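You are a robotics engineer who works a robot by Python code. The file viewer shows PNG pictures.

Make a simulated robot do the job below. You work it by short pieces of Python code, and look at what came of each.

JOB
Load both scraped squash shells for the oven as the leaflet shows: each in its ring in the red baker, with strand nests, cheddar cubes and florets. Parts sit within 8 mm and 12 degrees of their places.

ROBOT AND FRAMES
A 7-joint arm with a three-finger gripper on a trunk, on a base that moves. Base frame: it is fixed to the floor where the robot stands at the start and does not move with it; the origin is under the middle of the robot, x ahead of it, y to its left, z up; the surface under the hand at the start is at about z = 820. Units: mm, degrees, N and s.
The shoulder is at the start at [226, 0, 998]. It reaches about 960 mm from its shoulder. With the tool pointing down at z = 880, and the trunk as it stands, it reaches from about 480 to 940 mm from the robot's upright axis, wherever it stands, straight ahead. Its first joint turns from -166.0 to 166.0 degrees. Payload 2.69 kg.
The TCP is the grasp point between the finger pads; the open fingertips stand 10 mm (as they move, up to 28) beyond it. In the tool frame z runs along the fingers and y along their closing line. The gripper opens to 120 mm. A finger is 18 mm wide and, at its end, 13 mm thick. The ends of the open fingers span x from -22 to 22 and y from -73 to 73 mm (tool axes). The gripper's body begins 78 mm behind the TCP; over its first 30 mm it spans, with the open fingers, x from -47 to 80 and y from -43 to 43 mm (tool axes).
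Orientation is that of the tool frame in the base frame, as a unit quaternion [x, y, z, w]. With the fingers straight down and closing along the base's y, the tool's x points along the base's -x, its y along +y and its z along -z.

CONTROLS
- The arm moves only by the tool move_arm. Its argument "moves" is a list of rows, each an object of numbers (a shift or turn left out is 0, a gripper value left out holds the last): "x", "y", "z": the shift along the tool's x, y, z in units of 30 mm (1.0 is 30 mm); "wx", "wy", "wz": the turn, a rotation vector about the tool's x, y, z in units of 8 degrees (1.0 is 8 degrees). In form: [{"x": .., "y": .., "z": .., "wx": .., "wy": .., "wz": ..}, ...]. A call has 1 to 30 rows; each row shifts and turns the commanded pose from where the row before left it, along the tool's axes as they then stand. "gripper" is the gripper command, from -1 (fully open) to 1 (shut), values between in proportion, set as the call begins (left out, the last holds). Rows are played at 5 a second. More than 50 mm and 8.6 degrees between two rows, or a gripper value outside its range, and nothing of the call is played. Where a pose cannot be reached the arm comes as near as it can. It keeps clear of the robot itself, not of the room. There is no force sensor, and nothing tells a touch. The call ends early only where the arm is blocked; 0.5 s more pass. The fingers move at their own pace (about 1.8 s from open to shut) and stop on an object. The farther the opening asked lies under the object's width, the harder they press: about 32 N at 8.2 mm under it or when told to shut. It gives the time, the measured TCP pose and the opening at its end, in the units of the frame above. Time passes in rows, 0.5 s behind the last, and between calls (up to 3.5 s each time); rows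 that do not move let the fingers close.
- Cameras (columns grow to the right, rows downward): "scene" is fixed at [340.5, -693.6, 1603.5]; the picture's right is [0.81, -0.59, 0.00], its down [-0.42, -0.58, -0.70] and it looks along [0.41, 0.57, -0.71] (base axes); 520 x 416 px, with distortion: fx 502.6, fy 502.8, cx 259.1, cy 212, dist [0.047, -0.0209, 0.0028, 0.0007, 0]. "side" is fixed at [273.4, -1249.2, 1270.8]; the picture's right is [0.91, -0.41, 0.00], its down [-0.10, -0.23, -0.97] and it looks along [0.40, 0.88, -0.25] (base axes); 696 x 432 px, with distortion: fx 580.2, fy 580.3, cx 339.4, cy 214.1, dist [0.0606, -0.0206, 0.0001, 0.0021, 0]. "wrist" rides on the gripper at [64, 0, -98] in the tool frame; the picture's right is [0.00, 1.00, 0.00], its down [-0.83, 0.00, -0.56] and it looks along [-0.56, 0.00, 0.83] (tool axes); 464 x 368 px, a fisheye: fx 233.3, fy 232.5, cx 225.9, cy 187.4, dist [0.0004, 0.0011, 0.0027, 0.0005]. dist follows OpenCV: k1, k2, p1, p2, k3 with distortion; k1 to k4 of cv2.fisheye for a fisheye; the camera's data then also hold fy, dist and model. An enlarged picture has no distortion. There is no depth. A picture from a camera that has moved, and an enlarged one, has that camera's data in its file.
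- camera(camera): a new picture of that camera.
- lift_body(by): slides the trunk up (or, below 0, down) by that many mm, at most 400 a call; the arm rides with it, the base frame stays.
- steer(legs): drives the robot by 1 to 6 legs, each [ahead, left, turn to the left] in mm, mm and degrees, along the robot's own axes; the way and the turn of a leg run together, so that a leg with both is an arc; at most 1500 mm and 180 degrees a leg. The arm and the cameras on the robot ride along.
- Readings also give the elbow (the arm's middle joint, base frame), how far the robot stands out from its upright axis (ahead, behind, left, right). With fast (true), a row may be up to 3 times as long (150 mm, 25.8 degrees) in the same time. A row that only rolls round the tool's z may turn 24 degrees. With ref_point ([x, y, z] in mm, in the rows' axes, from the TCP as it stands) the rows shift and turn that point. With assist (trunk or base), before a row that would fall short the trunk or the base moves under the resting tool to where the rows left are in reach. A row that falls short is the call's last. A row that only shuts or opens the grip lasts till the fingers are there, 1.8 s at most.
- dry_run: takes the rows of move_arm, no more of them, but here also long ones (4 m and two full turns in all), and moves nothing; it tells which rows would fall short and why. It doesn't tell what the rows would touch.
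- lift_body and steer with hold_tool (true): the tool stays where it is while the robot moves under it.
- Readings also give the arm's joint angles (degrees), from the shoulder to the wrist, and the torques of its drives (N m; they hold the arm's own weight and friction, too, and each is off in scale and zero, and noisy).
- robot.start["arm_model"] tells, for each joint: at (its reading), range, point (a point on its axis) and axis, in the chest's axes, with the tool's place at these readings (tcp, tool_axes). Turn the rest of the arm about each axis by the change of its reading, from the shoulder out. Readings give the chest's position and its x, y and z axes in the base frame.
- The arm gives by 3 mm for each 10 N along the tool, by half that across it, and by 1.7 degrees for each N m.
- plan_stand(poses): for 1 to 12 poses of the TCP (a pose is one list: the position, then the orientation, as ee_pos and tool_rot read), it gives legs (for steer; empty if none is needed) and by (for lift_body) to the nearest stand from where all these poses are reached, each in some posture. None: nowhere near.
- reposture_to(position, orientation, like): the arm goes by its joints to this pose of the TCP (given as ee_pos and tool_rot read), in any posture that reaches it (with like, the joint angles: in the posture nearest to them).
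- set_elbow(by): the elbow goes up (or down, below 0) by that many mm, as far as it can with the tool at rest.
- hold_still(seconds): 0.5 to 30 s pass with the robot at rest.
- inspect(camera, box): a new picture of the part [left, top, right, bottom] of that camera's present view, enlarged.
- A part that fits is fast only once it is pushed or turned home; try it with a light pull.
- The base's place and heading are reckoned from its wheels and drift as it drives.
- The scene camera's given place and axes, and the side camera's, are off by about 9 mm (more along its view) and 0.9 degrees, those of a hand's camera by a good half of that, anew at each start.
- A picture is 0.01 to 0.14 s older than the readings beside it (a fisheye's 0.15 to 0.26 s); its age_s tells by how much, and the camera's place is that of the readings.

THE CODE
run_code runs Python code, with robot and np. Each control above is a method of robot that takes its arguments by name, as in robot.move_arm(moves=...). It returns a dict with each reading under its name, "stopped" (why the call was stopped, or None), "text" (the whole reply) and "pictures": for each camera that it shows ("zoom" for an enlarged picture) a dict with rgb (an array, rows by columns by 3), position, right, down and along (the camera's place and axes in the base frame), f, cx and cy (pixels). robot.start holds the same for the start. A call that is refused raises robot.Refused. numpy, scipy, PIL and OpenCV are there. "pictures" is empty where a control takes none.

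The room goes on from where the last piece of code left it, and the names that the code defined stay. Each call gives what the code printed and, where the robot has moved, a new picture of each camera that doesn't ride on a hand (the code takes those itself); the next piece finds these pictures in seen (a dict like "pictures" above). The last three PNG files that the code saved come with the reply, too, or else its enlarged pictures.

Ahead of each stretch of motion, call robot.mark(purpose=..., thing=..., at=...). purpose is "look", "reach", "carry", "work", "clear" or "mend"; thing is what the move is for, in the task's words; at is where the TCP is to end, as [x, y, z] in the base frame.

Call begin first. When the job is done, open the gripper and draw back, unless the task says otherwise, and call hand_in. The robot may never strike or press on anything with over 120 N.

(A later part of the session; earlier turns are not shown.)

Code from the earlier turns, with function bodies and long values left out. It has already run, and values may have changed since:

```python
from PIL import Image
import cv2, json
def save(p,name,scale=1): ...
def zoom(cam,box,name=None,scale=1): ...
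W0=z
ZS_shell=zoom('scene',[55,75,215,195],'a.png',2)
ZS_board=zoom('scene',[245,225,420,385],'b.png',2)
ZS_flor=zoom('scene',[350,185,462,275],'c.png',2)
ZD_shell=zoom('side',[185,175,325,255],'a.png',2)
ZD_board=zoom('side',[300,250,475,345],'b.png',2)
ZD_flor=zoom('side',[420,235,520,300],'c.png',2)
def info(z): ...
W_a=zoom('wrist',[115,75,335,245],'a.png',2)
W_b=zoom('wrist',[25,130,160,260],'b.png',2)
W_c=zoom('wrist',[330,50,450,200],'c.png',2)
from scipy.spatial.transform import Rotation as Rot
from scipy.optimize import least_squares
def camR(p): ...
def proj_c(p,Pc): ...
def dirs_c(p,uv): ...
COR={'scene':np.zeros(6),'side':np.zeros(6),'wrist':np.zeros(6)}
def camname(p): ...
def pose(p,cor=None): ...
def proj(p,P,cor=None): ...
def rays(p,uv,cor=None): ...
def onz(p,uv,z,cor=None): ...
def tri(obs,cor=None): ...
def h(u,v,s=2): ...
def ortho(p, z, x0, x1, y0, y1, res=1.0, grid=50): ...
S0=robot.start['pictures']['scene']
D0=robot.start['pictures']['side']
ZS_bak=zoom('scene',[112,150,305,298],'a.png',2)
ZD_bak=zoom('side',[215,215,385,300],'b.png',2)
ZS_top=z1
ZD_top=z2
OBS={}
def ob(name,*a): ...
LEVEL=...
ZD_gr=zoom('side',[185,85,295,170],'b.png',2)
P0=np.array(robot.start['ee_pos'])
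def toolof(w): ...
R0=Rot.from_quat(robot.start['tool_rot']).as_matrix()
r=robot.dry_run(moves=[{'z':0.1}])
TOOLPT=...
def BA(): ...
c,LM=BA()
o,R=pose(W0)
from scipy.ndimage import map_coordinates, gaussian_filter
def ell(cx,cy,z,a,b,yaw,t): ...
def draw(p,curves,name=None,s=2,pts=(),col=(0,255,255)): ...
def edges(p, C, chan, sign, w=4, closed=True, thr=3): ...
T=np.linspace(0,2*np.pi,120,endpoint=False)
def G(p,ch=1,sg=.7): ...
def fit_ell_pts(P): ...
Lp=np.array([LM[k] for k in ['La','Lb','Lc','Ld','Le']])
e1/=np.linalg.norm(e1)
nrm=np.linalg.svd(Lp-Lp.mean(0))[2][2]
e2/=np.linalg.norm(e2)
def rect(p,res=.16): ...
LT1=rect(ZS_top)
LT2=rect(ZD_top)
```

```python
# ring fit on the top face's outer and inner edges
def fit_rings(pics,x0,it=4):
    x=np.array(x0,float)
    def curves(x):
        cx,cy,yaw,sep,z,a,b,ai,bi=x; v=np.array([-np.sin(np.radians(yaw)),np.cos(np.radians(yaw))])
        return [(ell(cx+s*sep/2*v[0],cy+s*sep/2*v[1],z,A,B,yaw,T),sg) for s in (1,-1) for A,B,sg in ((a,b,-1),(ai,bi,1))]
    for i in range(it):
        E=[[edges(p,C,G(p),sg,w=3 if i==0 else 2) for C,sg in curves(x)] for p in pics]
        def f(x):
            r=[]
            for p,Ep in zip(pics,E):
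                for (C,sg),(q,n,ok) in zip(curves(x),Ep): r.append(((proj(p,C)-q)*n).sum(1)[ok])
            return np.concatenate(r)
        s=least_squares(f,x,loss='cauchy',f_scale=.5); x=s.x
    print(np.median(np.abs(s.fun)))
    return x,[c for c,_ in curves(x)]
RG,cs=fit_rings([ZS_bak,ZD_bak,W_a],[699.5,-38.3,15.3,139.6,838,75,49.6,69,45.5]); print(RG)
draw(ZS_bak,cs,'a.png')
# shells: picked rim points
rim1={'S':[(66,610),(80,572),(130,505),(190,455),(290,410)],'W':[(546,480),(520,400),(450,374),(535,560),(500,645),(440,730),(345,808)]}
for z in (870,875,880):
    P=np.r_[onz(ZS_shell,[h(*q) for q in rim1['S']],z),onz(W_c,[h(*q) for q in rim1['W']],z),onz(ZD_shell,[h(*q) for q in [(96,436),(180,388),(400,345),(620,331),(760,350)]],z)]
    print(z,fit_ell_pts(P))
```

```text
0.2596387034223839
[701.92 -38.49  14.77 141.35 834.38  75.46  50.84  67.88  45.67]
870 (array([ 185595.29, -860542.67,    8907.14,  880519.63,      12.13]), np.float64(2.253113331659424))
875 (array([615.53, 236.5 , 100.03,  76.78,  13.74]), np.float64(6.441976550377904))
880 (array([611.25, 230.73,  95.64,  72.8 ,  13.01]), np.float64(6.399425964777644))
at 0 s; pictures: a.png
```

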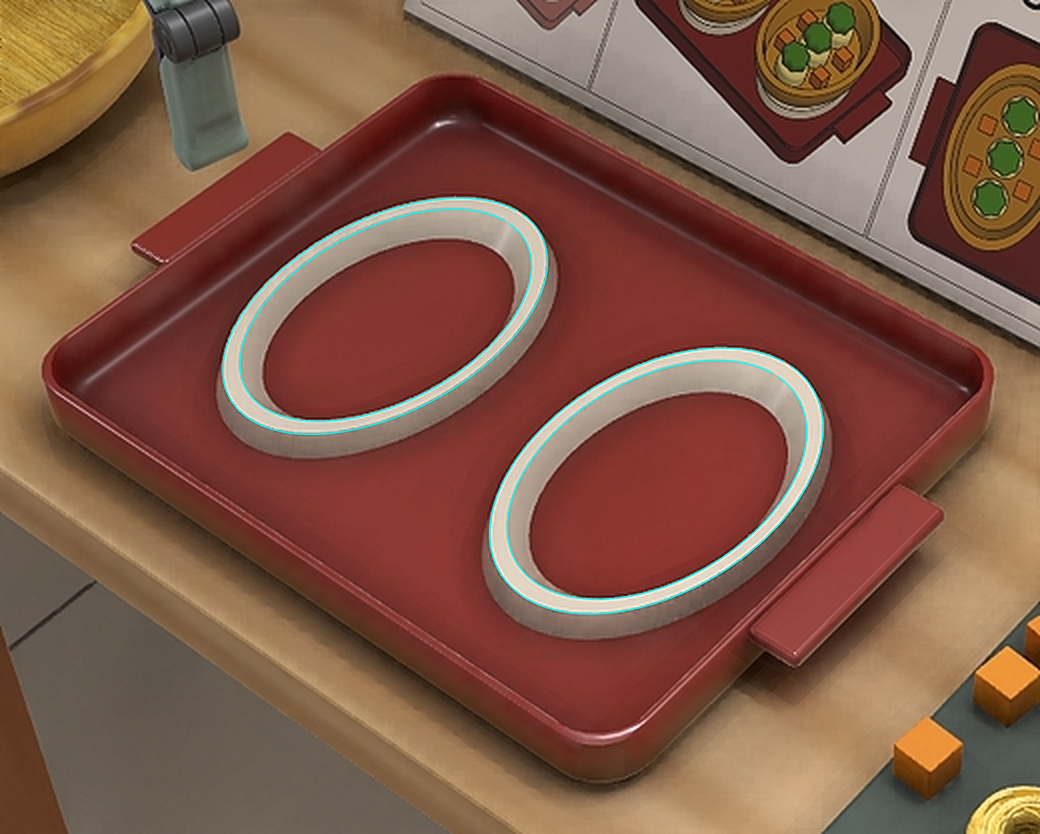

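```python
def ell_res(p,uvs,cx,cy,z,a,b,yaw):
    C=proj(p,ell(cx,cy,z,a,b,yaw,np.linspace(0,2*np.pi,721))); out=[]
    cen=C.mean(0)
    for q in uvs:
        q=np.array(q); k=np.argmin(((C[:-1]-q)**2).sum(1)); tg=C[k+1]-C[k]; n=np.array([tg[1],-tg[0]]); n/=np.linalg.norm(n)
        out.append((q-C[k])@n)
    d=np.linalg.norm(np.array([cx,cy,z])-pose(p)[0])
    return np.array(out)*d/p['f']
H=lambda L:[h(*q) for q in L]
sh1_rim=[(ZS_shell,H([(66,610),(80,572),(130,500),(190,457),(290,411)])),(W_c,H([(546,480),(520,400),(450,374),(537,560),(500,645),(440,730),(345,810)])),(ZD_shell,H([(95,440),(180,388),(400,346),(620,331),(760,350),(783,375)]))]
sh1_in=[(ZS_shell,H([(99,610),(125,650),(200,664),(300,650),(400,618),(490,560)])),(ZD_shell,H([(137,445),(200,469),(300,473),(450,463),(600,440),(700,412),(745,382)])),(W_c,H([(188,700),(205,630),(250,535),(320,460),(400,420),(470,420),(515,490)]))]
sh1_fl=[(ZS_shell,H([(143,625),(175,572),(250,517),(340,480),(430,467)])),(W_c,H([(432,500),(430,570),(400,650),(360,710),(300,760),(415,455)]))]
sh2_rim=[(ZS_shell,H([(564,290),(610,203),(680,150),(780,112),(870,99),(950,110)])),(ZD_shell,H([(827,300),(900,258),(1050,226),(1200,214),(1270,212)]))]
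sh2_in=[(ZS_shell,H([(597,290),(640,325),(720,335),(800,320),(870,290),(920,255)])),(ZD_shell,H([(864,303),(920,326),(1020,332),(1130,327),(1230,315)]))]
sh2_fl=[(ZS_shell,H([(632,290),(680,240),(760,203),(850,185),(915,190)]))]
def f(x):
    r=[]
    zr,zi,zf,a,b,ai,bi,af,bf=x[6:]
    for k,(A,B,C) in enumerate([(sh1_rim,sh1_in,sh1_fl),(sh2_rim,sh2_in,sh2_fl)]):
        cx,cy,yaw=x[3*k:3*k+3]
        for p,u in A: r+=list(ell_res(p,u,cx,cy,zr,a,b,yaw))
        for p,u in B: r+=list(ell_res(p,u,cx,cy,zi,ai,bi,yaw))
        for p,u in C: r+=list(ell_res(p,u,cx,cy,zf,af,bf,yaw))
    r+=[(a-97)/1,(b-65.4)/1,(ai-85.6)/1,(bi-58)/1,(af-75.4)/1,(bf-50.8)/1,(zr-zi)/1]
    return np.array(r)
s=least_squares(f,[612,250,15,820,305,15,872,872,845,97,65.4,85.6,58,75.4,50.8],loss='soft_l1',diff_step=1e-4); x=s.x; print(x,np.abs(s.fun).mean(),np.abs(s.fun).max())
SH=x.copy()
def shc(cx,cy,yaw,dz=0): return [ell(cx,cy,SH[6]+dz,SH[9],SH[10],yaw,T),ell(cx,cy,SH[7]+dz,SH[11],SH[12],yaw,T),ell(cx,cy,SH[8]+dz,SH[13],SH[14],yaw,T)]
cs=shc(*x[:3])+shc(*x[3:6])
draw(ZS_shell,cs,'a.png');draw(ZD_shell,cs,'b.png');draw(W_c,cs,'c.png')
# ring's inner foot
RING={}
v=np.array([-np.sin(np.radians(RG[2])),np.cos(np.radians(RG[2]))]); RING['L']=RG[:2]+v*RG[3]/2; RING['R']=RG[:2]-v*RG[3]/2; print(RING)
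foot=[(ZS_bak,H([(262,375),(300,300),(380,253),(450,239),(505,262),(514,290)])),(W_a,H([(537,470),(570,383),(620,364),(680,395),(708,480),(685,560),(625,590),(565,550)])),(ZD_bak,H([(360,392),(450,350),(600,326),(700,336)]))]
s=least_squares(lambda y:np.concatenate([ell_res(p,u,*RING['L'],y[0],y[1],y[2],RG[2]) for p,u in foot]),[824,60,40],diff_step=1e-4); print(s.x,np.abs(s.fun).max())
```

```text
[613.27 242.11  12.78 833.45 311.6   14.86 877.16 876.1  852.04  96.59  65.24  84.9   57.11  75.31  50.67] 0.9288510647497759 4.222636628677188
{'L': array([683.9 ,  29.85]), 'R': array([ 719.94, -106.83])}
[824.42  58.84  38.89] 2.137440347163037
at 0 s; pictures: a.png, b.png, c.png
```

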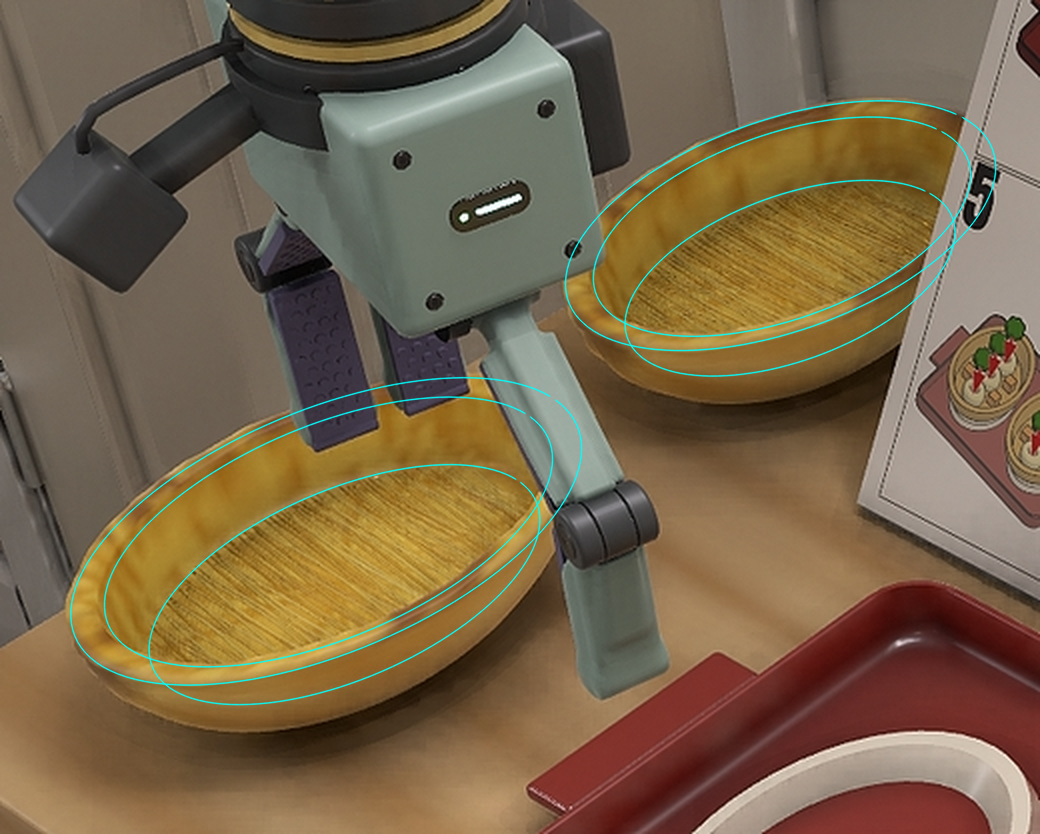

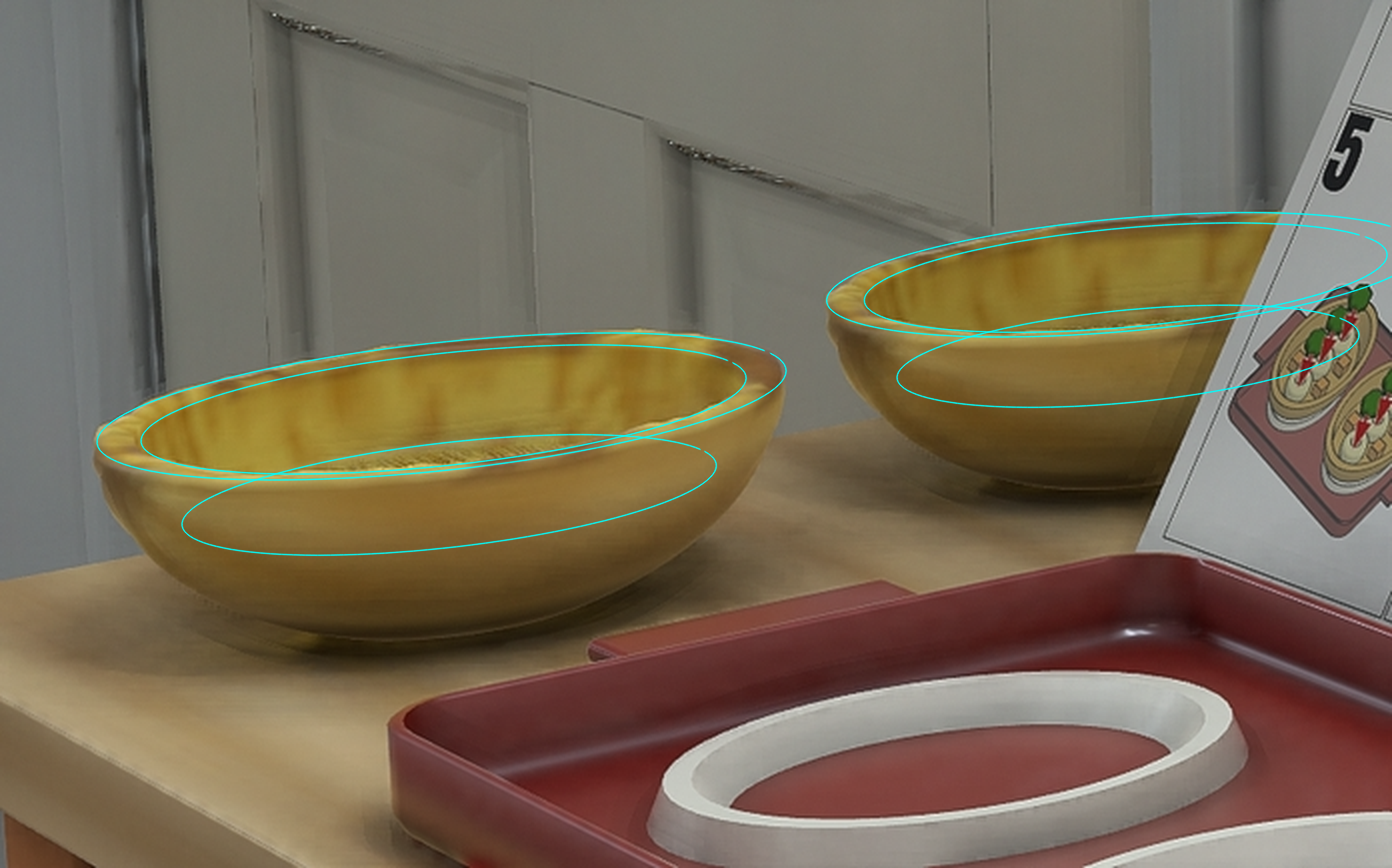

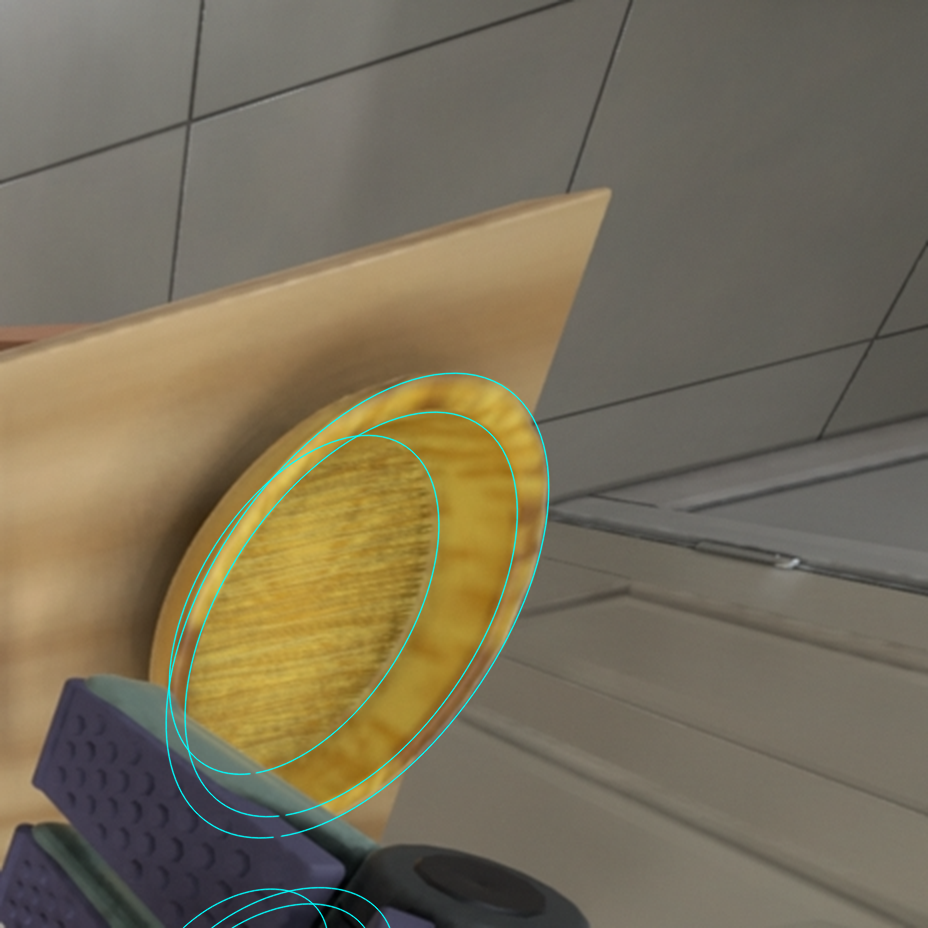

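```python
from scipy.spatial import ConvexHull
def cubeV(x,y,z0,yaw,s):
    c,sn=np.cos(np.radians(yaw)),np.sin(np.radians(yaw))
    return np.array([[x+c*a-sn*b,y+sn*a+c*b,z0+k] for k in (0,s) for a,b in ((s/2,s/2),(-s/2,s/2),(-s/2,-s/2),(s/2,-s/2))])
tops={'c1':[(181,413),(231,430),(213,468),(164,450)],'c2':[(250,491),(301,481),(315,521),(263,531)],'c3':[(464,444),(515,452),(504,491),(454,483)],'c4':[(268,287),(302,314),(269,340),(235,313)],'c5':[(346,218),(380,243),(347,267),(313,242)],'c6':[(398,173),(429,200),(394,223),(362,197)],'c7':[(476,108),(500,139),(459,155),(435,125)],'c8':[(554,67),(578,96),(538,112),(514,83)]}
CUBE={}
for k,u in tops.items():
    P=onz(ZS_board,H(u),845.5)[:,:2]; e=np.roll(P,-1,0)-P; yaw=np.degrees(np.angle(np.sum((e[:,0]+1j*e[:,1])**4))/4)
    CUBE[k]=np.array([*P.mean(0),yaw]); print(k,CUBE[k],np.linalg.norm(e,axis=1).mean())
def cubecurves(x,y,z0,yaw,s):
    V=cubeV(x,y,z0,yaw,s); return [V[[4,5,6,7,4]],V[[0,1,2,3,0]]]+[V[[i,i+4]] for i in range(4)]
NEST={k:LM[k][:2].copy() for k in ['n1','n2','n3','n4','n5','n6']}
TT=np.linspace(0,2*np.pi,61)
cs=[]
for k in CUBE: cs+=cubecurves(*CUBE[k][:2],828,CUBE[k][2],17.3)
for k in NEST: cs+=[ell(*NEST[k],832,20.2,20.2,0,TT),ell(*NEST[k],848,20.2,20.2,0,TT),ell(*NEST[k],852.5,7.5,7.5,0,TT)]
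draw(ZD_board,cs,'a.png'); draw(ZS_board,cs,'b.png')
fl={'f1':[(ZS_flor,237,316),(ZD_flor,378,338),(W_b,806,795)],'f2':[(ZS_flor,466,436),(ZD_flor,654,433),(W_b,710,812)],'f3':[(ZS_flor,710,552),(ZD_flor,951,530),(W_b,617,827)],'f4':[(ZS_flor,362,179),(ZD_flor,608,270),(W_b,854,857)],'f5':[(ZS_flor,584,287),(ZD_flor,876,355),(W_b,762,871)],'f6':[(ZS_flor,826,401),(W_b,672,884)]}
FL={}
for k,o in fl.items():
    X,e=tri([(p,h(u,v)) for p,u,v in o]); FL[k]=X; print(k,X,e)
print('rack',onz(ZS_flor,H([(60,357),(304,86),(986,412),(767,725)]),841))
cs=[]
for k in FL: cs+=[ell(*FL[k][:2],851,18.5,18.5,0,TT),ell(*FL[k][:2],865,3,3,0,TT),ell(*FL[k][:2],841,6,6,0,TT)]
draw(ZD_flor,cs,'c.png')
```

```text
c1 [ 665.29 -296.89   30.54] 16.861487184780117
c2 [ 671.94 -333.56  -23.63] 16.475736240139565
c3 [ 734.6  -362.09   39.25] 16.26971879164743
c4 [ 716.91 -270.6     7.07] 16.218163436101346
c5 [ 758.58 -263.01    6.44] 16.179282439704178
c6 [ 785.75 -258.22    2.7 ] 16.740242869500566
c7 [ 827.5  -250.25   -9.92] 17.140661898541566
c8 [ 864.91 -252.37   -9.94] 16.978184235534584
f1 [ 965.9  -255.    850.15] [np.float64(0.5), np.float64(0.6), np.float64(0.5)]
f2 [ 980.49 -309.34  849.94] [np.float64(0.9), np.float64(0.5), np.float64(0.5)]
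f3 [ 995.52 -363.37  850.27] [np.float64(0.4), np.float64(0.7), np.float64(0.4)]
f4 [1020.9  -241.09  849.74] [np.float64(0.8), np.float64(0.7), np.float64(0.4)]
f5 [1034.26 -294.94  850.46] [np.float64(0.6), np.float64(0.6), np.float64(0.3)]
f6 [1049.15 -349.79  849.97] [np.float64(0.2), np.float64(0.2)]
rack [[ 933.14 -235.71  841.  ]
 [1040.58 -207.14  841.  ]
 [1083.2  -368.67  841.  ]
 [ 975.63 -397.29  841.  ]]
at 0 s; pictures: a.png, b.png, c.png
```

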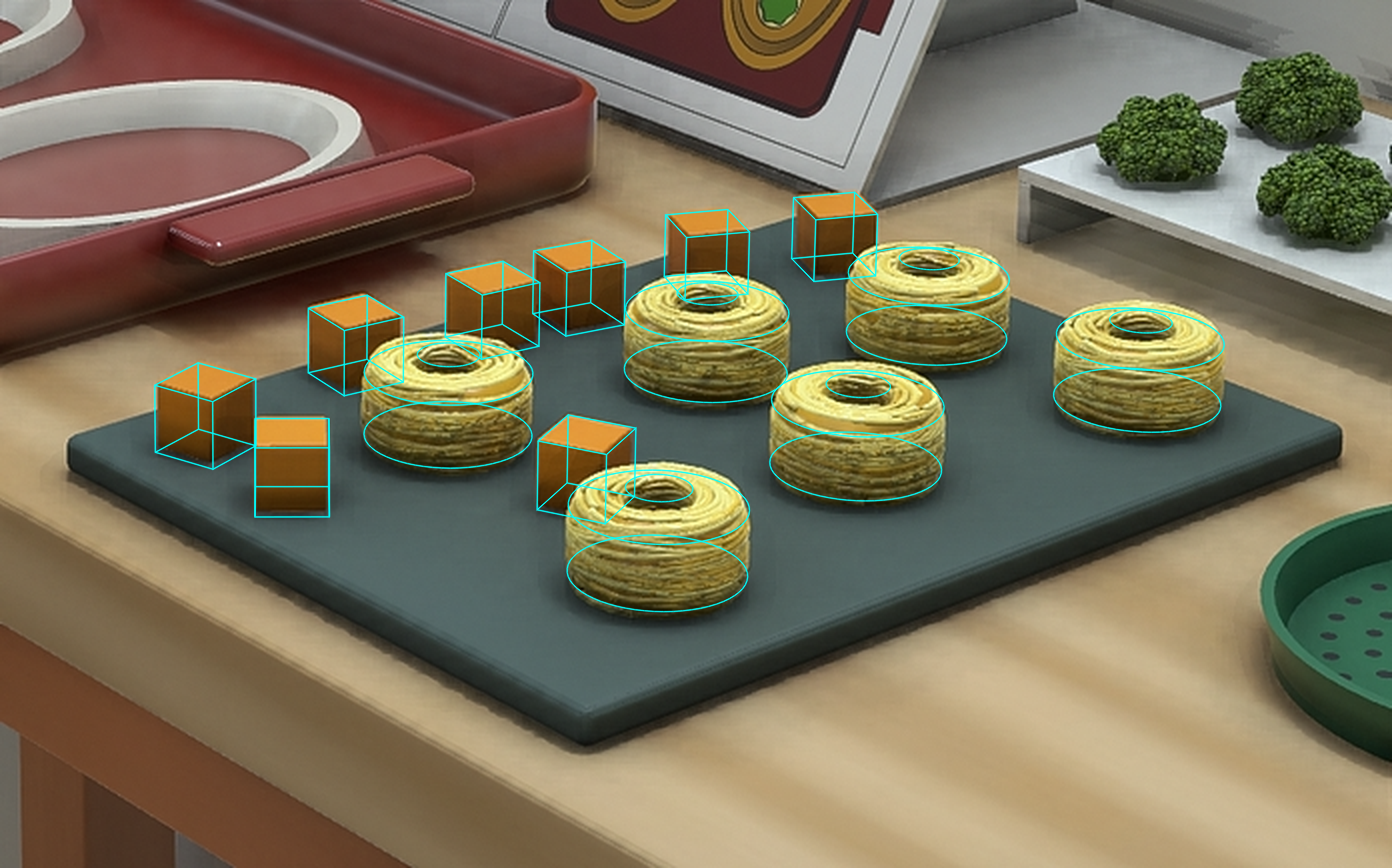

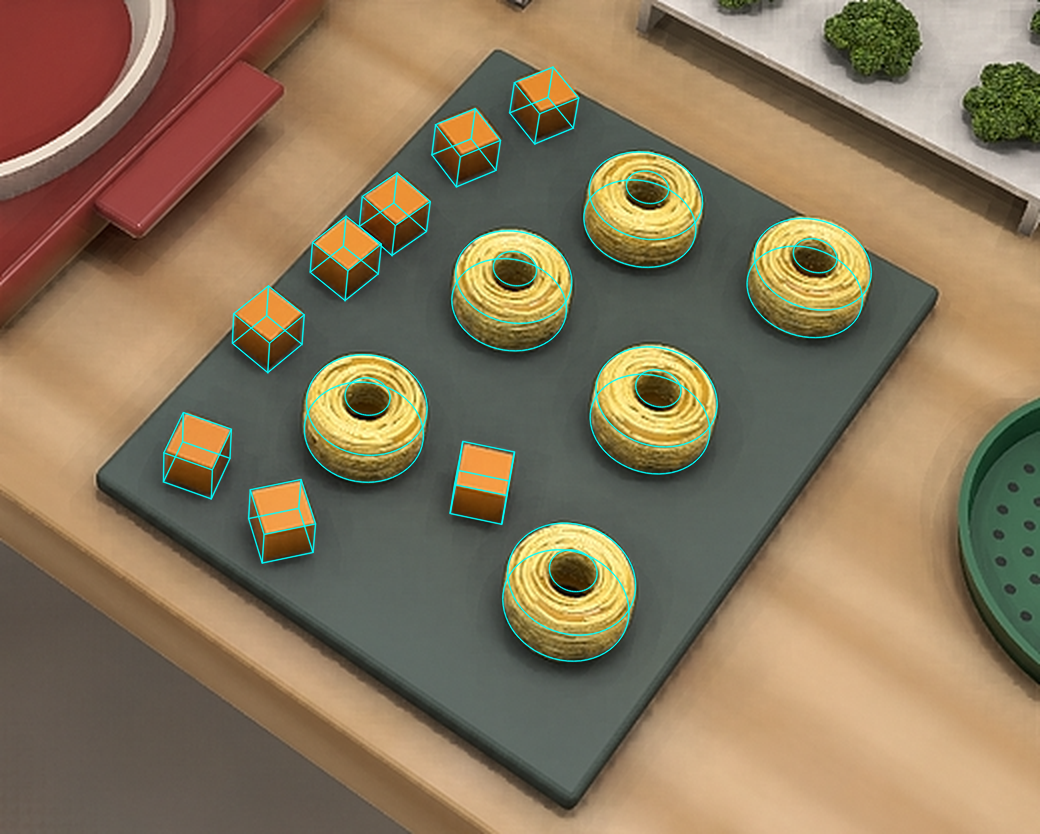

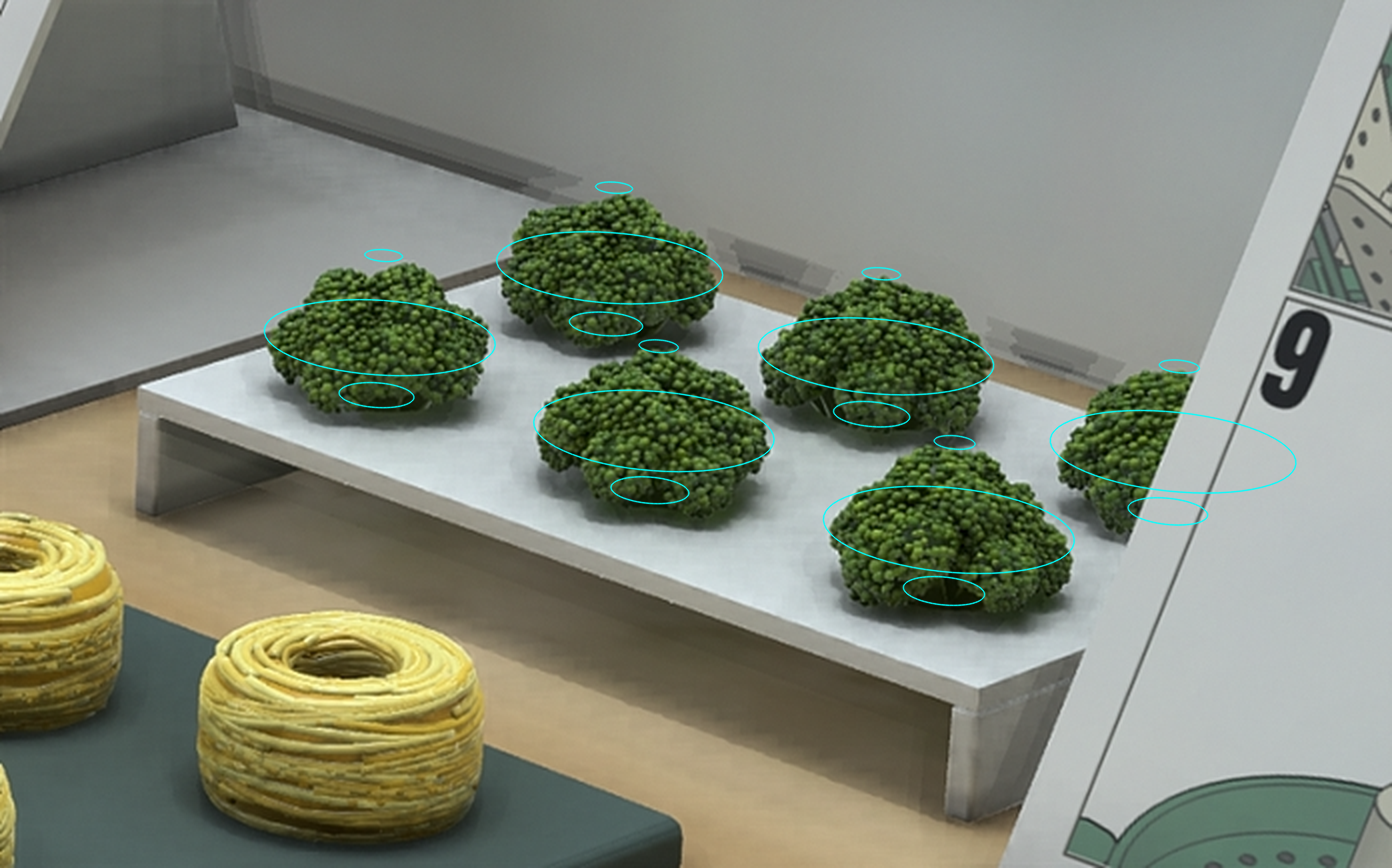

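```python
for n,(a,b) in {'leafTL':((222,24),(340,129)),'leafTR':((391,85),(458,145)),'leafBR':((331,224),(408,271)),'steamTL':((516,132),(549,159)),'steamBL':((437,281),(493,301)),'handle':((146,10),(253,134))}.items():
    print(n,tri([(S0,a),(D0,b)]))
print('leafBL',onz(ZS_shell,h(860,505),824))
print('wall foot',onz(ZS_flor,H([(390,3),(1030,298)]),820))
print('table',onz(W_c,H([(609,190),(5,360),(385,835)]),820))
# door plane ~ wall plane; handle tip ray
o,d=rays(ZD_gr,H([(872,535),(1080,555),(1205,545),(1200,710)])); 
for dd in d: print([ (o+dd*t).round(0).tolist() for t in (1900,2000,2100)])
UX=np.array([np.cos(np.radians(14.8)),np.sin(np.radians(14.8)),0]); UY=np.array([-UX[1],UX[0],0]); UZ=np.array([0,0,1.])
def Rtool(yaw,lean=0,pitch=0):
    # yaw: heading of the tool's -x; lean: about that heading (top of the hand to the left if >0); pitch: top of the hand back toward the camera side if >0
    return (Rot.from_euler('z',yaw,degrees=True)*Rot.from_euler('x',-lean,degrees=True)*Rot.from_euler('y',-pitch,degrees=True)).as_matrix()@np.diag([-1.,1,-1])
def PQ(P,R): return [float(v) for v in P]+[float(v) for v in Rot.from_matrix(R).as_quat()]
print(Rtool(0,15),Rtool(0,0,15))
poses=[PQ([600,305,880],Rtool(13,15)),PQ([818,375,880],Rtool(15,15)),PQ([818,375,950],Rtool(15,15)),PQ([640,20,890],Rtool(15)),PQ([640,20,960],Rtool(15)),PQ([728,-410,860],Rtool(15)),PQ([665,-297,860],Rtool(30)),PQ([1049,-350,870],Rtool(15)),PQ([1049,-350,940],Rtool(15)),PQ([1021,-241,940],Rtool(15))]
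r=robot.plan_stand(poses=poses); print(r['text'])
```

```text
leafTL (array([ 935.2 ,  238.08, 1084.66]), [np.float64(1.9), np.float64(1.9)])
leafTR (array([1046.01, -164.94, 1085.75]), [np.float64(0.8), np.float64(0.8)])
leafBR (array([ 913.01, -187.24,  810.61]), [np.float64(0.4), np.float64(0.4)])
steamTL (array([1099.89, -389.23, 1084.91]), [np.float64(1.6), np.float64(1.6)])
steamBL (array([ 962.2 , -422.38,  823.32]), [np.float64(0.8), np.float64(0.8)])
handle (array([ 763.16,  353.21, 1089.4 ]), [np.float64(52.2), np.float64(52.2)])
leafBL [[795.41 203.07 824.  ]]
wall foot [[1098.71 -185.7   820.  ]
 [1141.11 -343.22  820.  ]]
table [[463.44 304.06 820.  ]
 [516.06 100.91 820.  ]
 [744.77 381.34 820.  ]]
[[785.0, 558.0, 1029.0], [813.0, 653.0, 1017.0], [840.0, 749.0, 1004.0]]
[[847.0, 538.0, 1022.0], [877.0, 633.0, 1009.0], [908.0, 727.0, 996.0]]
[[884.0, 526.0, 1025.0], [917.0, 620.0, 1012.0], [949.0, 713.0, 999.0]]
[[879.0, 520.0, 974.0], [912.0, 613.0, 958.0], [944.0, 707.0, 942.0]]
[[-1.    0.    0.  ]
 [ 0.    0.97 -0.26]
 [ 0.   -0.26 -0.97]] [[-0.97  0.    0.26]
 [ 0.    1.    0.  ]
 [-0.26  0.   -0.97]]
legs: [[300.0, -150.0, 0.0], [0.0, 0.0, 15.0]]
by: -100.0
at 0 s; pictures: scene, side
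```

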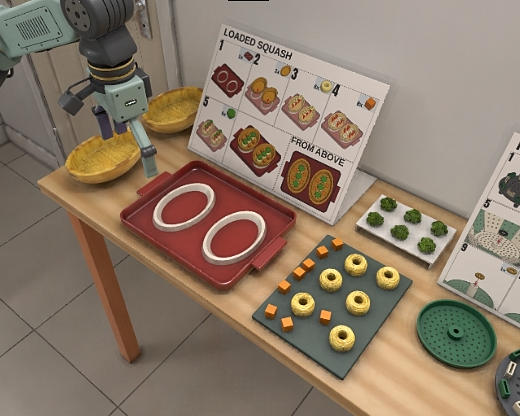

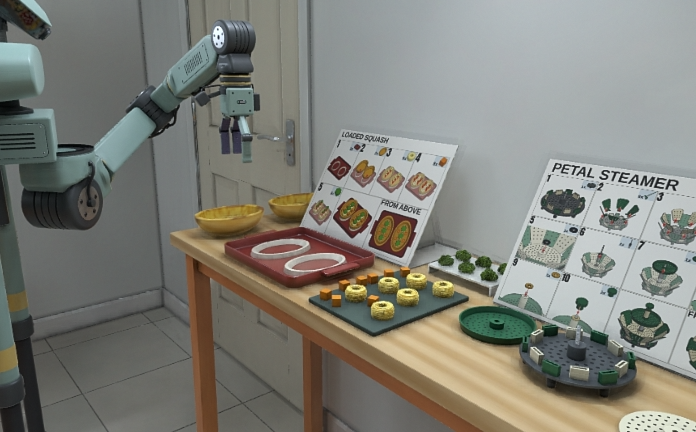

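```python
AM=robot.start['arm_model']; Q0=np.array(AM['at']); RNG=np.array(AM['range']); PT=np.array(AM['point']); AX=np.array(AM['axis']); AX/=np.linalg.norm(AX,axis=1)[:,None]
def fk(q):
    R=np.eye(3); t=np.zeros(3); pts=[]
    for i in range(7):
        pts.append(R@PT[i]+t); Ri=Rot.from_rotvec(AX[i]*np.radians(q[i]-Q0[i])).as_matrix()
        t=t+R@(PT[i]-Ri@PT[i]); R=R@Ri
    return R@np.array(AM['tcp'])+t,R@np.array(AM['tool_axes']).T,np.array(pts)
def ik(P,R,q0,w=.02):
    def f(q):
        p,r,_=fk(q); m=np.minimum(q-RNG[:,0],RNG[:,1]-q)
        return np.r_[p-P,Rot.from_matrix(r.T@R).as_rotvec()*300,w*(q-q0),.15*np.maximum(0,20-m)]
    s=least_squares(f,np.clip(q0,RNG[:,0]+.1,RNG[:,1]-.1),bounds=(RNG[:,0],RNG[:,1])); return s.x,np.linalg.norm(s.fun[:6])
keys=[('sh1',[600,305,885],Rtool(13,15)),('ringR',[704,-45,890],Rtool(15,15)),('ringRhi',[704,-45,950],Rtool(15,15)),('sh2',[818,375,885],Rtool(15,15)),('sh2hi',[818,375,950],Rtool(15,15)),('ringL',[668,90,890],Rtool(15,15)),('n2',[728,-410,868],Rtool(15)),('Lnear',[640,18,900],Rtool(-10)),('Lnearhi',[640,18,970],Rtool(-10)),('Rnear',[676,-118,900],Rtool(-10)),('Rnearhi',[676,-118,970],Rtool(-10)),('c1',[665,-297,868],Rtool(30)),('f6',[1049,-350,872],Rtool(15,4)),('f6hi',[1049,-350,950],Rtool(15,4)),('f4',[1021,-241,950],Rtool(15))]
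def rows_between(Pa,Ra,Pb,Rb):
    d=Ra.T@(np.array(Pb)-Pa)/30; w=np.degrees(Rot.from_matrix(Ra.T@Rb).as_rotvec())/8
    return dict(zip(['x','y','z','wx','wy','wz'],[float(v) for v in np.r_[d,w]]))
for st in [(175,-110,0),(165,-170,0),(185,-130,-5),(90,20,0)]:
    Rb=Rot.from_euler('z',st[2],degrees=True).as_matrix(); q=Q0.copy(); print(st,'gap to table edge',525.7-np.dot(st[:2],UX[:2]))
    for n,P,R in keys:
        Pl=Rb.T@(np.array(P)-[st[0],st[1],0])-[122,0,998.4]; q,e=ik(Pl,Rb.T@R,q); print('  ',n,q.round(0),round(e,1),'elbow',(Rb@(fk(q)[2][3]+[122,0,998.4])+[st[0],st[1],0]).round(0))
```

```text
(175, -110, 0) gap to table edge 384.6049403671566
   sh1 [-113.   82.   65.  101.   78.  115.  172.] 20.8 elbow [284. 232. 960.]
   ringR [-89.  89.  67. 135.  68.  93. 115.] 0.0 elbow [ 438.  249. 1004.]
   ringRhi [-88.  95.  60. 131.  59.  95. 115.] 0.0 elbow [ 442.  245. 1048.]
   sh2 [-83.  87.  65.  67.  90. 109. 172.] 55.5 elbow [476. 243. 993.]
   sh2hi [-80.  91.  59.  63.  90. 115. 172.] 56.4 elbow [ 490.  239. 1020.]
   ringL [-108.   91.   70.  127.   65.   96.  142.] 0.0 elbow [ 317.  242. 1018.]
   n2 [-16. 104.  83. 112.  74.  91.  67.] 0.0 elbow [ 741.  -49. 1091.]
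   Lnear [-101.  101.   66.  141.   64.   96.  147.] 0.1 elbow [ 360.  240. 1081.]
   Lnearhi [-102.  108.   57.  134.   54.   99.  149.] 0.0 elbow [ 354.  225. 1127.]
   Rnear [-73. 104.  67. 140.  63.  93. 119.] 0.1 elbow [ 529.  211. 1102.]
   Rnearhi [-73. 108.  57. 134.  54.  99. 120.] 0.0 elbow [ 526.  202. 1128.]
   c1 [-35. 104.  76. 135.  70.  89.  49.] 0.0 elbow [ 699.   63. 1096.]
   f6 [ -3.  99.  89.  44.  82.  94. 123.] 0.0 elbow [ 754. -125. 1057.]
   f6hi [  2. 107.  94.  33.  75.  99. 129.] 0.0 elbow [ 740. -157. 1102.]
   f4 [-18. 109.  90.  58.  74. 100. 124.] 0.0 elbow [ 732.  -36. 1114.]
(165, -170, 0) gap to table edge 409.59991972934864
   sh1 [-110.   83.   65.   94.   82.  115.  172.] 57.2 elbow [296. 179. 966.]
   ringR [-94.  89.  69. 129.  68.  95. 126.] 0.0 elbow [ 394.  192. 1004.]
   ringRhi [-94.  97.  63. 125.  59.  95. 127.] 0.0 elbow [ 393.  186. 1059.]
   sh2 [-83.  89.  69.  62.  90. 104. 172.] 96.7 elbow [ 466.  183. 1008.]
   sh2hi [-81.  93.  63.  59.  90. 110. 172.] 99.3 elbow [ 476.  179. 1032.]
   ringL [-109.   94.   74.  118.   65.   96.  152.] 0.0 elbow [ 302.  180. 1033.]
   n2 [-26. 104.  82. 118.  74.  90.  72.] 0.0 elbow [ 715.  -49. 1092.]
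   Lnear [-106.   99.   68.  134.   68.   98.  158.] 0.1 elbow [ 323.  179. 1070.]
   Lnearhi [-106.  106.   60.  128.   59.  102.  160.] 0.1 elbow [ 323.  167. 1113.]
   Rnear [-83. 104.  68. 138.  64.  93. 132.] 0.1 elbow [ 460.  170. 1100.]
   Rnearhi [-83. 108.  59. 132.  55.  99. 133.] 0.0 elbow [ 458.  160. 1128.]
   c1 [-48. 105.  75. 138.  69.  89.  58.] 0.1 elbow [ 644.   64. 1098.]
   f6 [-10.  99.  88.  48.  82.  94. 127.] 0.0 elbow [ 743. -141. 1057.]
   f6hi [ -6. 107.  92.  38.  75.  99. 131.] 0.0 elbow [ 733. -169. 1103.]
   f4 [-24. 109.  90.  58.  74. 100. 130.] 0.0 elbow [ 713.  -65. 1114.]
(185, -130, -5) gap to table edge 380.0456216398278
   sh1 [-118.   82.   65.   98.   80.  115.  172.] 47.6 elbow [295. 193. 965.]
   ringR [-100.   88.   67.  134.   67.   95.  122.] 0.0 elbow [ 410.  212. 1000.]
   ringRhi [-100.   96.   61.  129.   57.   95.  123.] 0.0 elbow [ 409.  208. 1054.]
   sh2 [-89.  88.  67.  66.  90. 107. 172.] 80.4 elbow [474. 206. 999.]
   sh2hi [-87.  91.  61.  62.  90. 113. 172.] 82.0 elbow [ 486.  202. 1024.]
   ringL [-117.   93.   72.  123.   64.   96.  149.] 0.0 elbow [ 305.  197. 1028.]
   n2 [-27. 104.  82. 119.  73.  90.  68.] 0.0 elbow [ 741.  -49. 1093.]
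   Lnear [-112.  100.   66.  139.   66.   97.  155.] 0.1 elbow [ 331.  196. 1074.]
   Lnearhi [-113.  106.   58.  133.   56.  101.  157.] 0.0 elbow [ 331.  184. 1117.]
   Rnear [-87. 104.  66. 141.  63.  93. 127.] 0.1 elbow [ 486.  188. 1101.]
   Rnearhi [-87. 108.  56. 135.  53.  99. 128.] 0.0 elbow [ 485.  179. 1128.]
   c1 [-49. 105.  74. 139.  69.  89.  52.] 0.1 elbow [ 680.   64. 1098.]
   f6 [-16.  99.  88.  54.  82.  94. 121.] 0.0 elbow [ 761. -115. 1058.]
   f6hi [-13. 107.  90.  46.  75.  99. 125.] 0.0 elbow [ 752. -138. 1104.]
   f4 [-30. 109.  88.  64.  74. 100. 125.] 0.0 elbow [ 730.  -38. 1114.]
(90, 20, 0) gap to table edge 433.5769798668829
   sh1 [-108.   92.   74.  113.   67.   98.  157.] 0.0 elbow [ 236.  373. 1024.]
   ringR [-64. 104.  77. 125.  68.  78. 103.] 0.0 elbow [ 494.  318. 1092.]
   ringRhi [-63. 104.  69. 121.  63.  86. 102.] 0.0 elbow [ 500.  312. 1099.]
   sh2 [-71.  95.  79.  63.  75. 100. 170.] 0.2 elbow [ 459.  348. 1038.]
   sh2hi [-70. 103.  80.  57.  69. 103. 172.] 0.2 elbow [ 467.  336. 1082.]
   ringL [-86. 101.  75. 127.  64.  82. 122.] 0.0 elbow [ 368.  369. 1075.]
   n2 [  7. 104.  92.  77.  76.  92.  81.] 0.0 elbow [ 655.  -56. 1085.]
   Lnear [-69. 102.  70. 132.  68.  96. 123.] 0.0 elbow [ 470.  333. 1087.]
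   Lnearhi [-69. 108.  62. 126.  59. 100. 125.] 0.0 elbow [ 462.  323. 1127.]
   Rnear [-43. 104.  75. 122.  70.  94. 109.] 0.0 elbow [ 589.  231. 1095.]
   Rnearhi [-42. 109.  68. 116.  63. 100. 110.] 0.0 elbow [ 583.  223. 1127.]
   c1 [-13. 104.  85. 107.  75.  91.  56.] 0.0 elbow [ 659.   64. 1090.]
   f6 [ 20.  98.  95.  11.  81.  85. 133.] 76.8 elbow [ 635. -136. 1046.]
   f6hi [ 20. 103.  86.  11.  90.  90. 133.] 87.9 elbow [ 629. -133. 1081.]
   f4 [ 14. 105.  94.  11.  84.  99. 139.] 43.5 elbow [ 641. -101. 1087.]
at 0 s; pictures: none, as the robot has not moved
```

```python
def emul(st,keys,show=True):
    Rb=Rot.from_euler('z',st[2],degrees=True).as_matrix(); q=Q0.copy(); print(st,'gap to table edge',round(525.7-np.dot(st[:2],UX[:2])))
    rows=[];Pa,Ra=P0,R0
    for n,P,R in keys:
        Pl=Rb.T@(np.array(P)-[st[0],st[1],0]); q,e=ik(Pl-[122,0,998.4],Rb.T@R,q)
        if show: print('  ',n,q.round(0),round(e,1))
        rows.append(rows_between(Pa,Ra,Pl,Rb.T@R)); Pa,Ra=Pl,Rb.T@R
    print(robot.dry_run(moves=rows)['text'])
k1=[('sh1hi',[598,315,950],Rtool(13,15)),('sh1',[600,305,885],Rtool(13,15)),('sh1hi',[600,305,950],Rtool(13,15)),('ringRhi',[704,-45,950],Rtool(15,15)),('ringR',[704,-45,890],Rtool(15,15)),('ringRhi',[704,-45,950],Rtool(15,15)),('sh2hi',[818,385,950],Rtool(15,15)),('sh2',[818,375,885],Rtool(15,15)),('sh2hi',[818,375,960],Rtool(15,15)),('via',[660,320,960],Rtool(15,15)),('ringLhi',[668,90,960],Rtool(15,15)),('ringL',[668,90,890],Rtool(15,15)),('up',[668,90,980],Rtool(15,0))]
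for st in [(70,120,0),(60,160,0)]: emul(st,k1)
k2=[('n2',[728,-410,868],Rtool(15)),('Lnearhi',[640,18,960],Rtool(-10)),('Lnear',[640,18,900],Rtool(-10)),('Lfar',[727,41,900],Rtool(40)),('Lcube',[655,54,905],Rtool(15)),('Lcube',[670,-5,905],Rtool(15)),('Rnear',[676,-118,900],Rtool(-10)),('Rnearhi',[676,-118,960],Rtool(-10)),('Rcube',[706,-142,960],Rtool(105)),('c1',[665,-297,868],Rtool(30)),('c1hi',[665,-297,950],Rtool(30)),('f6hi',[1049,-350,940],Rtool(15,4)),('f6',[1049,-350,872],Rtool(15,4)),('f4',[1021,-241,940],Rtool(15))]
for st in [(165,-150,0),(160,-130,-5)]: emul(st,k2)
```

```text
(70, 120, 0) gap to table edge 427
   sh1hi [-102.  100.   67.  119.   57.   96.  143.] 0.0
   sh1 [-102.   95.   74.  124.   64.   91.  142.] 0.0
   sh1hi [-101.  100.   67.  120.   57.   95.  142.] 0.0
   ringRhi [-45. 105.  71. 115.  68.  85.  91.] 0.0
   ringR [-46. 101.  77. 119.  75.  81.  90.] 0.0
   ringRhi [-45. 104.  71. 115.  69.  86.  91.] 0.0
   sh2hi [-69. 103.  80.  70.  66.  99. 158.] 0.1
   sh2 [-70.  95.  79.  76.  74.  96. 156.] 0.0
   sh2hi [-68. 105.  80.  71.  65.  98. 157.] 0.0
   via [-93. 103.  70. 109.  59.  95. 142.] 0.0
   ringLhi [-69. 104.  66. 123.  60.  87. 106.] 0.0
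   ringL [-70. 100.  74. 128.  69.  81. 105.] 0.0
   up [-60. 110.  66. 117.  61. 101. 101.] 0.0
every row is in reach
(60, 160, 0) gap to table edge 427
   sh1hi [-97.  98.  65. 122.  58.  96. 135.] 0.0
   sh1 [-97.  94.  73. 127.  66.  91. 134.] 0.0
   sh1hi [-96.  99.  65. 123.  58.  95. 134.] 0.0
   ringRhi [-38. 104.  72. 111.  70.  86.  88.] 0.0
   ringR [-39. 100.  78. 115.  76.  81.  87.] 0.0
   ringRhi [-38. 104.  72. 111.  71.  86.  88.] 0.0
   sh2hi [-67. 104.  80.  74.  65.  96. 153.] 0.0
   sh2 [-68.  99.  84.  79.  69.  91. 152.] 0.0
   sh2hi [-66. 105.  80.  74.  64.  96. 152.] 0.0
   via [-90. 104.  70. 112.  58.  92. 137.] 0.0
   ringLhi [-62. 105.  67. 121.  62.  87. 101.] 0.0
   ringL [-63. 100.  75. 126.  70.  81. 100.] 0.0
   up [-52. 110.  68. 115.  62. 101.  96.] 0.0
every row is in reach
(165, -150, 0) gap to table edge 404
   n2 [-22. 102.  81. 116.  75.  92.  70.] 0.0
   Lnearhi [-104.  105.   60.  131.   58.  101.  156.] 0.0
   Lnear [-105.  101.   68.  136.   66.   96.  155.] 0.0
   Lfar [-93. 104.  76. 122.  70.  94. 109.] 0.0
   Lcube [-106.  104.   71.  131.   67.   95.  137.] 0.0
   Lcube [-98. 104.  70. 134.  66.  94. 126.] 0.0
   Rnear [-80. 104.  68. 138.  64.  93. 128.] 0.1
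   Rnearhi [-79. 107.  60. 133.  56.  98. 129.] 0.0
   Rcube [-72. 108.  63. 129.  59.  98.  12.] 0.0
   c1 [-42. 100.  74. 137.  72.  94.  54.] 0.0
   c1hi [-43. 107.  63. 130.  60.  98.  56.] 0.0
   f6hi [ -3. 106.  93.  37.  76.  98. 130.] 0.1
   f6 [ -7. 101.  94.  45.  77.  92. 127.] 0.0
   f4 [-22. 108.  90.  58.  74.  99. 128.] 0.0
every row is in reach
(160, -130, -5) gap to table edge 404
   n2 [-27. 102.  81. 115.  76.  93.  71.] 0.0
   Lnearhi [-108.  106.   61.  130.   59.  101.  156.] 0.0
   Lnear [-109.  102.   69.  136.   67.   96.  154.] 0.0
   Lfar [-97. 104.  76. 121.  71.  95. 109.] 0.0
   Lcube [-110.  104.   71.  130.   67.   95.  137.] 0.0
   Lcube [-102.  104.   70.  133.   66.   94.  125.] 0.0
   Rnear [-84. 104.  69. 138.  65.  93. 128.] 0.1
   Rnearhi [-84. 107.  60. 132.  57.  99. 129.] 0.0
   Rcube [-76. 108.  64. 128.  59.  98.  12.] 0.0
   c1 [-47. 100.  74. 136.  72.  94.  55.] 0.0
   c1hi [-48. 107.  64. 130.  60.  98.  57.] 0.0
   f6hi [ -6. 106.  94.  33.  75.  99. 133.] 0.1
   f6 [-11. 101.  95.  42.  76.  92. 128.] 0.0
   f4 [-26. 108.  91.  55.  74.  99. 129.] 0.0
every row is in reach
at 0 s; pictures: scene, side
```

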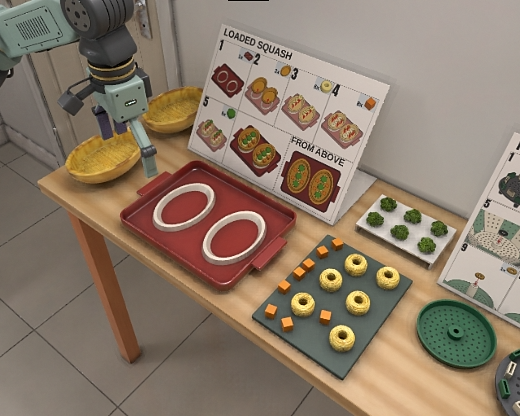

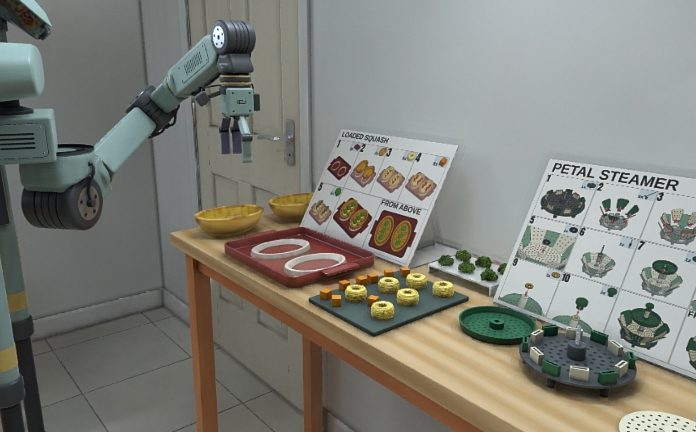

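```python
DR={0:np.zeros(3)}; EP=0; PIV=np.array([700.,0,0])
def drift(e,D=None):
    d=(D or DR)[e]; Rz=Rot.from_euler('z',d[2],degrees=True).as_matrix(); return Rz,PIV-Rz@PIV+[d[0],d[1],d[3] if len(d)>3 else 0]
def pose(p,cor=None):
    cor=cor or COR; n=camname(p); c=cor[n]; R=camR(p)
    o=np.array(p['position'],float)+R@c[3:]; R=R@Rot.from_rotvec(np.radians(c[:3])).as_matrix()
    if n=='wrist':
        Rz,t=drift(p.get('ep',0),cor.get('DR')); o=Rz@o+t; R=Rz@R
    return o,R
LAST=robot.start; LOG=[]
def meas(r=None):
    r=r or LAST; return np.array(r['ee_pos'],float),Rot.from_quat(r['tool_rot']).as_matrix()
def measw():
    P,R=meas(); Rz,t=drift(EP); return Rz@P+t,Rz@R
def tag(z):
    z['ep']=EP; z['P'],z['R']=meas(); z['w']=LAST['grip_width']; return z
def zoom(cam,box,name=None,scale=2):
    z=tag(robot.inspect(camera=cam,box=[int(round(b)) for b in box])['pictures']['zoom'])
    if name: save(z,name,scale)
    return z
def wrist(name=None):
    z=tag(robot.camera(camera='wrist')['pictures']['wrist'])
    if name: save(z,name,2)
    return z
FULL={'scene':S0,'side':D0}
def look(cam,P,half,name=None,scale=2):
    # enlarged picture round a world point, half = half width in mm
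    p=FULL[cam] if cam!='wrist' else wrist()
    uv=proj(p,P)[0]; d=np.linalg.norm(np.array(P)-pose(p)[0]); hw=half*p['f']/d; Hh,Ww=p['rgb'].shape[:2]; hh=hw*(Hh/Ww if cam!='wrist' else 1)
    return zoom(cam,[max(0,uv[0]-hw),max(0,uv[1]-hh),min(Ww,uv[0]+hw),min(Hh,uv[1]+hh)],name,scale)
robot.mark(purpose='reach',thing='near squash shell',at=[600,305,885])
LAST=robot.steer(legs=[[68,120,0]]); print(LAST['text']); EP=1; DR[1]=np.zeros(3)
W1=wrist('a.png'); P,R=meas(); print('cam in tool',R.T@(W1['position']-P)); print(np.round(R.T@camR(W1),4).tolist())
```

```text
t: 1.7
ee_pos: [639.7, 83.3, 1080.7]
tool_rot: [0.0, 1.0, -0.001, -0.001]
grip_width: 120.1
joint angles: [-55.5, 111.7, 52.7, 109.9, 53.9, 113.8, 110.4]
joint torques: [0.21, 11.93, -7.24, -4.16, 0.22, 0.24, -0.01]
elbow: [500.0, 376.6, 1150.6]
trunk travel left (down, up): [-575.0, 38.0]
robot x, y, heading: [65.7, 117.8, 0.1]
stands out: [619.0, 306.0, 322.0, 306.0]
chest position: [192.8, 119.9, 998.4]
chest axes: [[1.0, 0.0017, 0.0003], [-0.0017, 1.0, 0.0003], [-0.0003, -0.0003, 1.0]]
cam in tool [ 65.9   -0.4  -97.47]
[[0.0052, -0.8289, -0.5594], [1.0, 0.0041, 0.0032], [-0.0003, -0.5595, 0.8289]]
at 2 s; pictures: scene, side, a.png
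```

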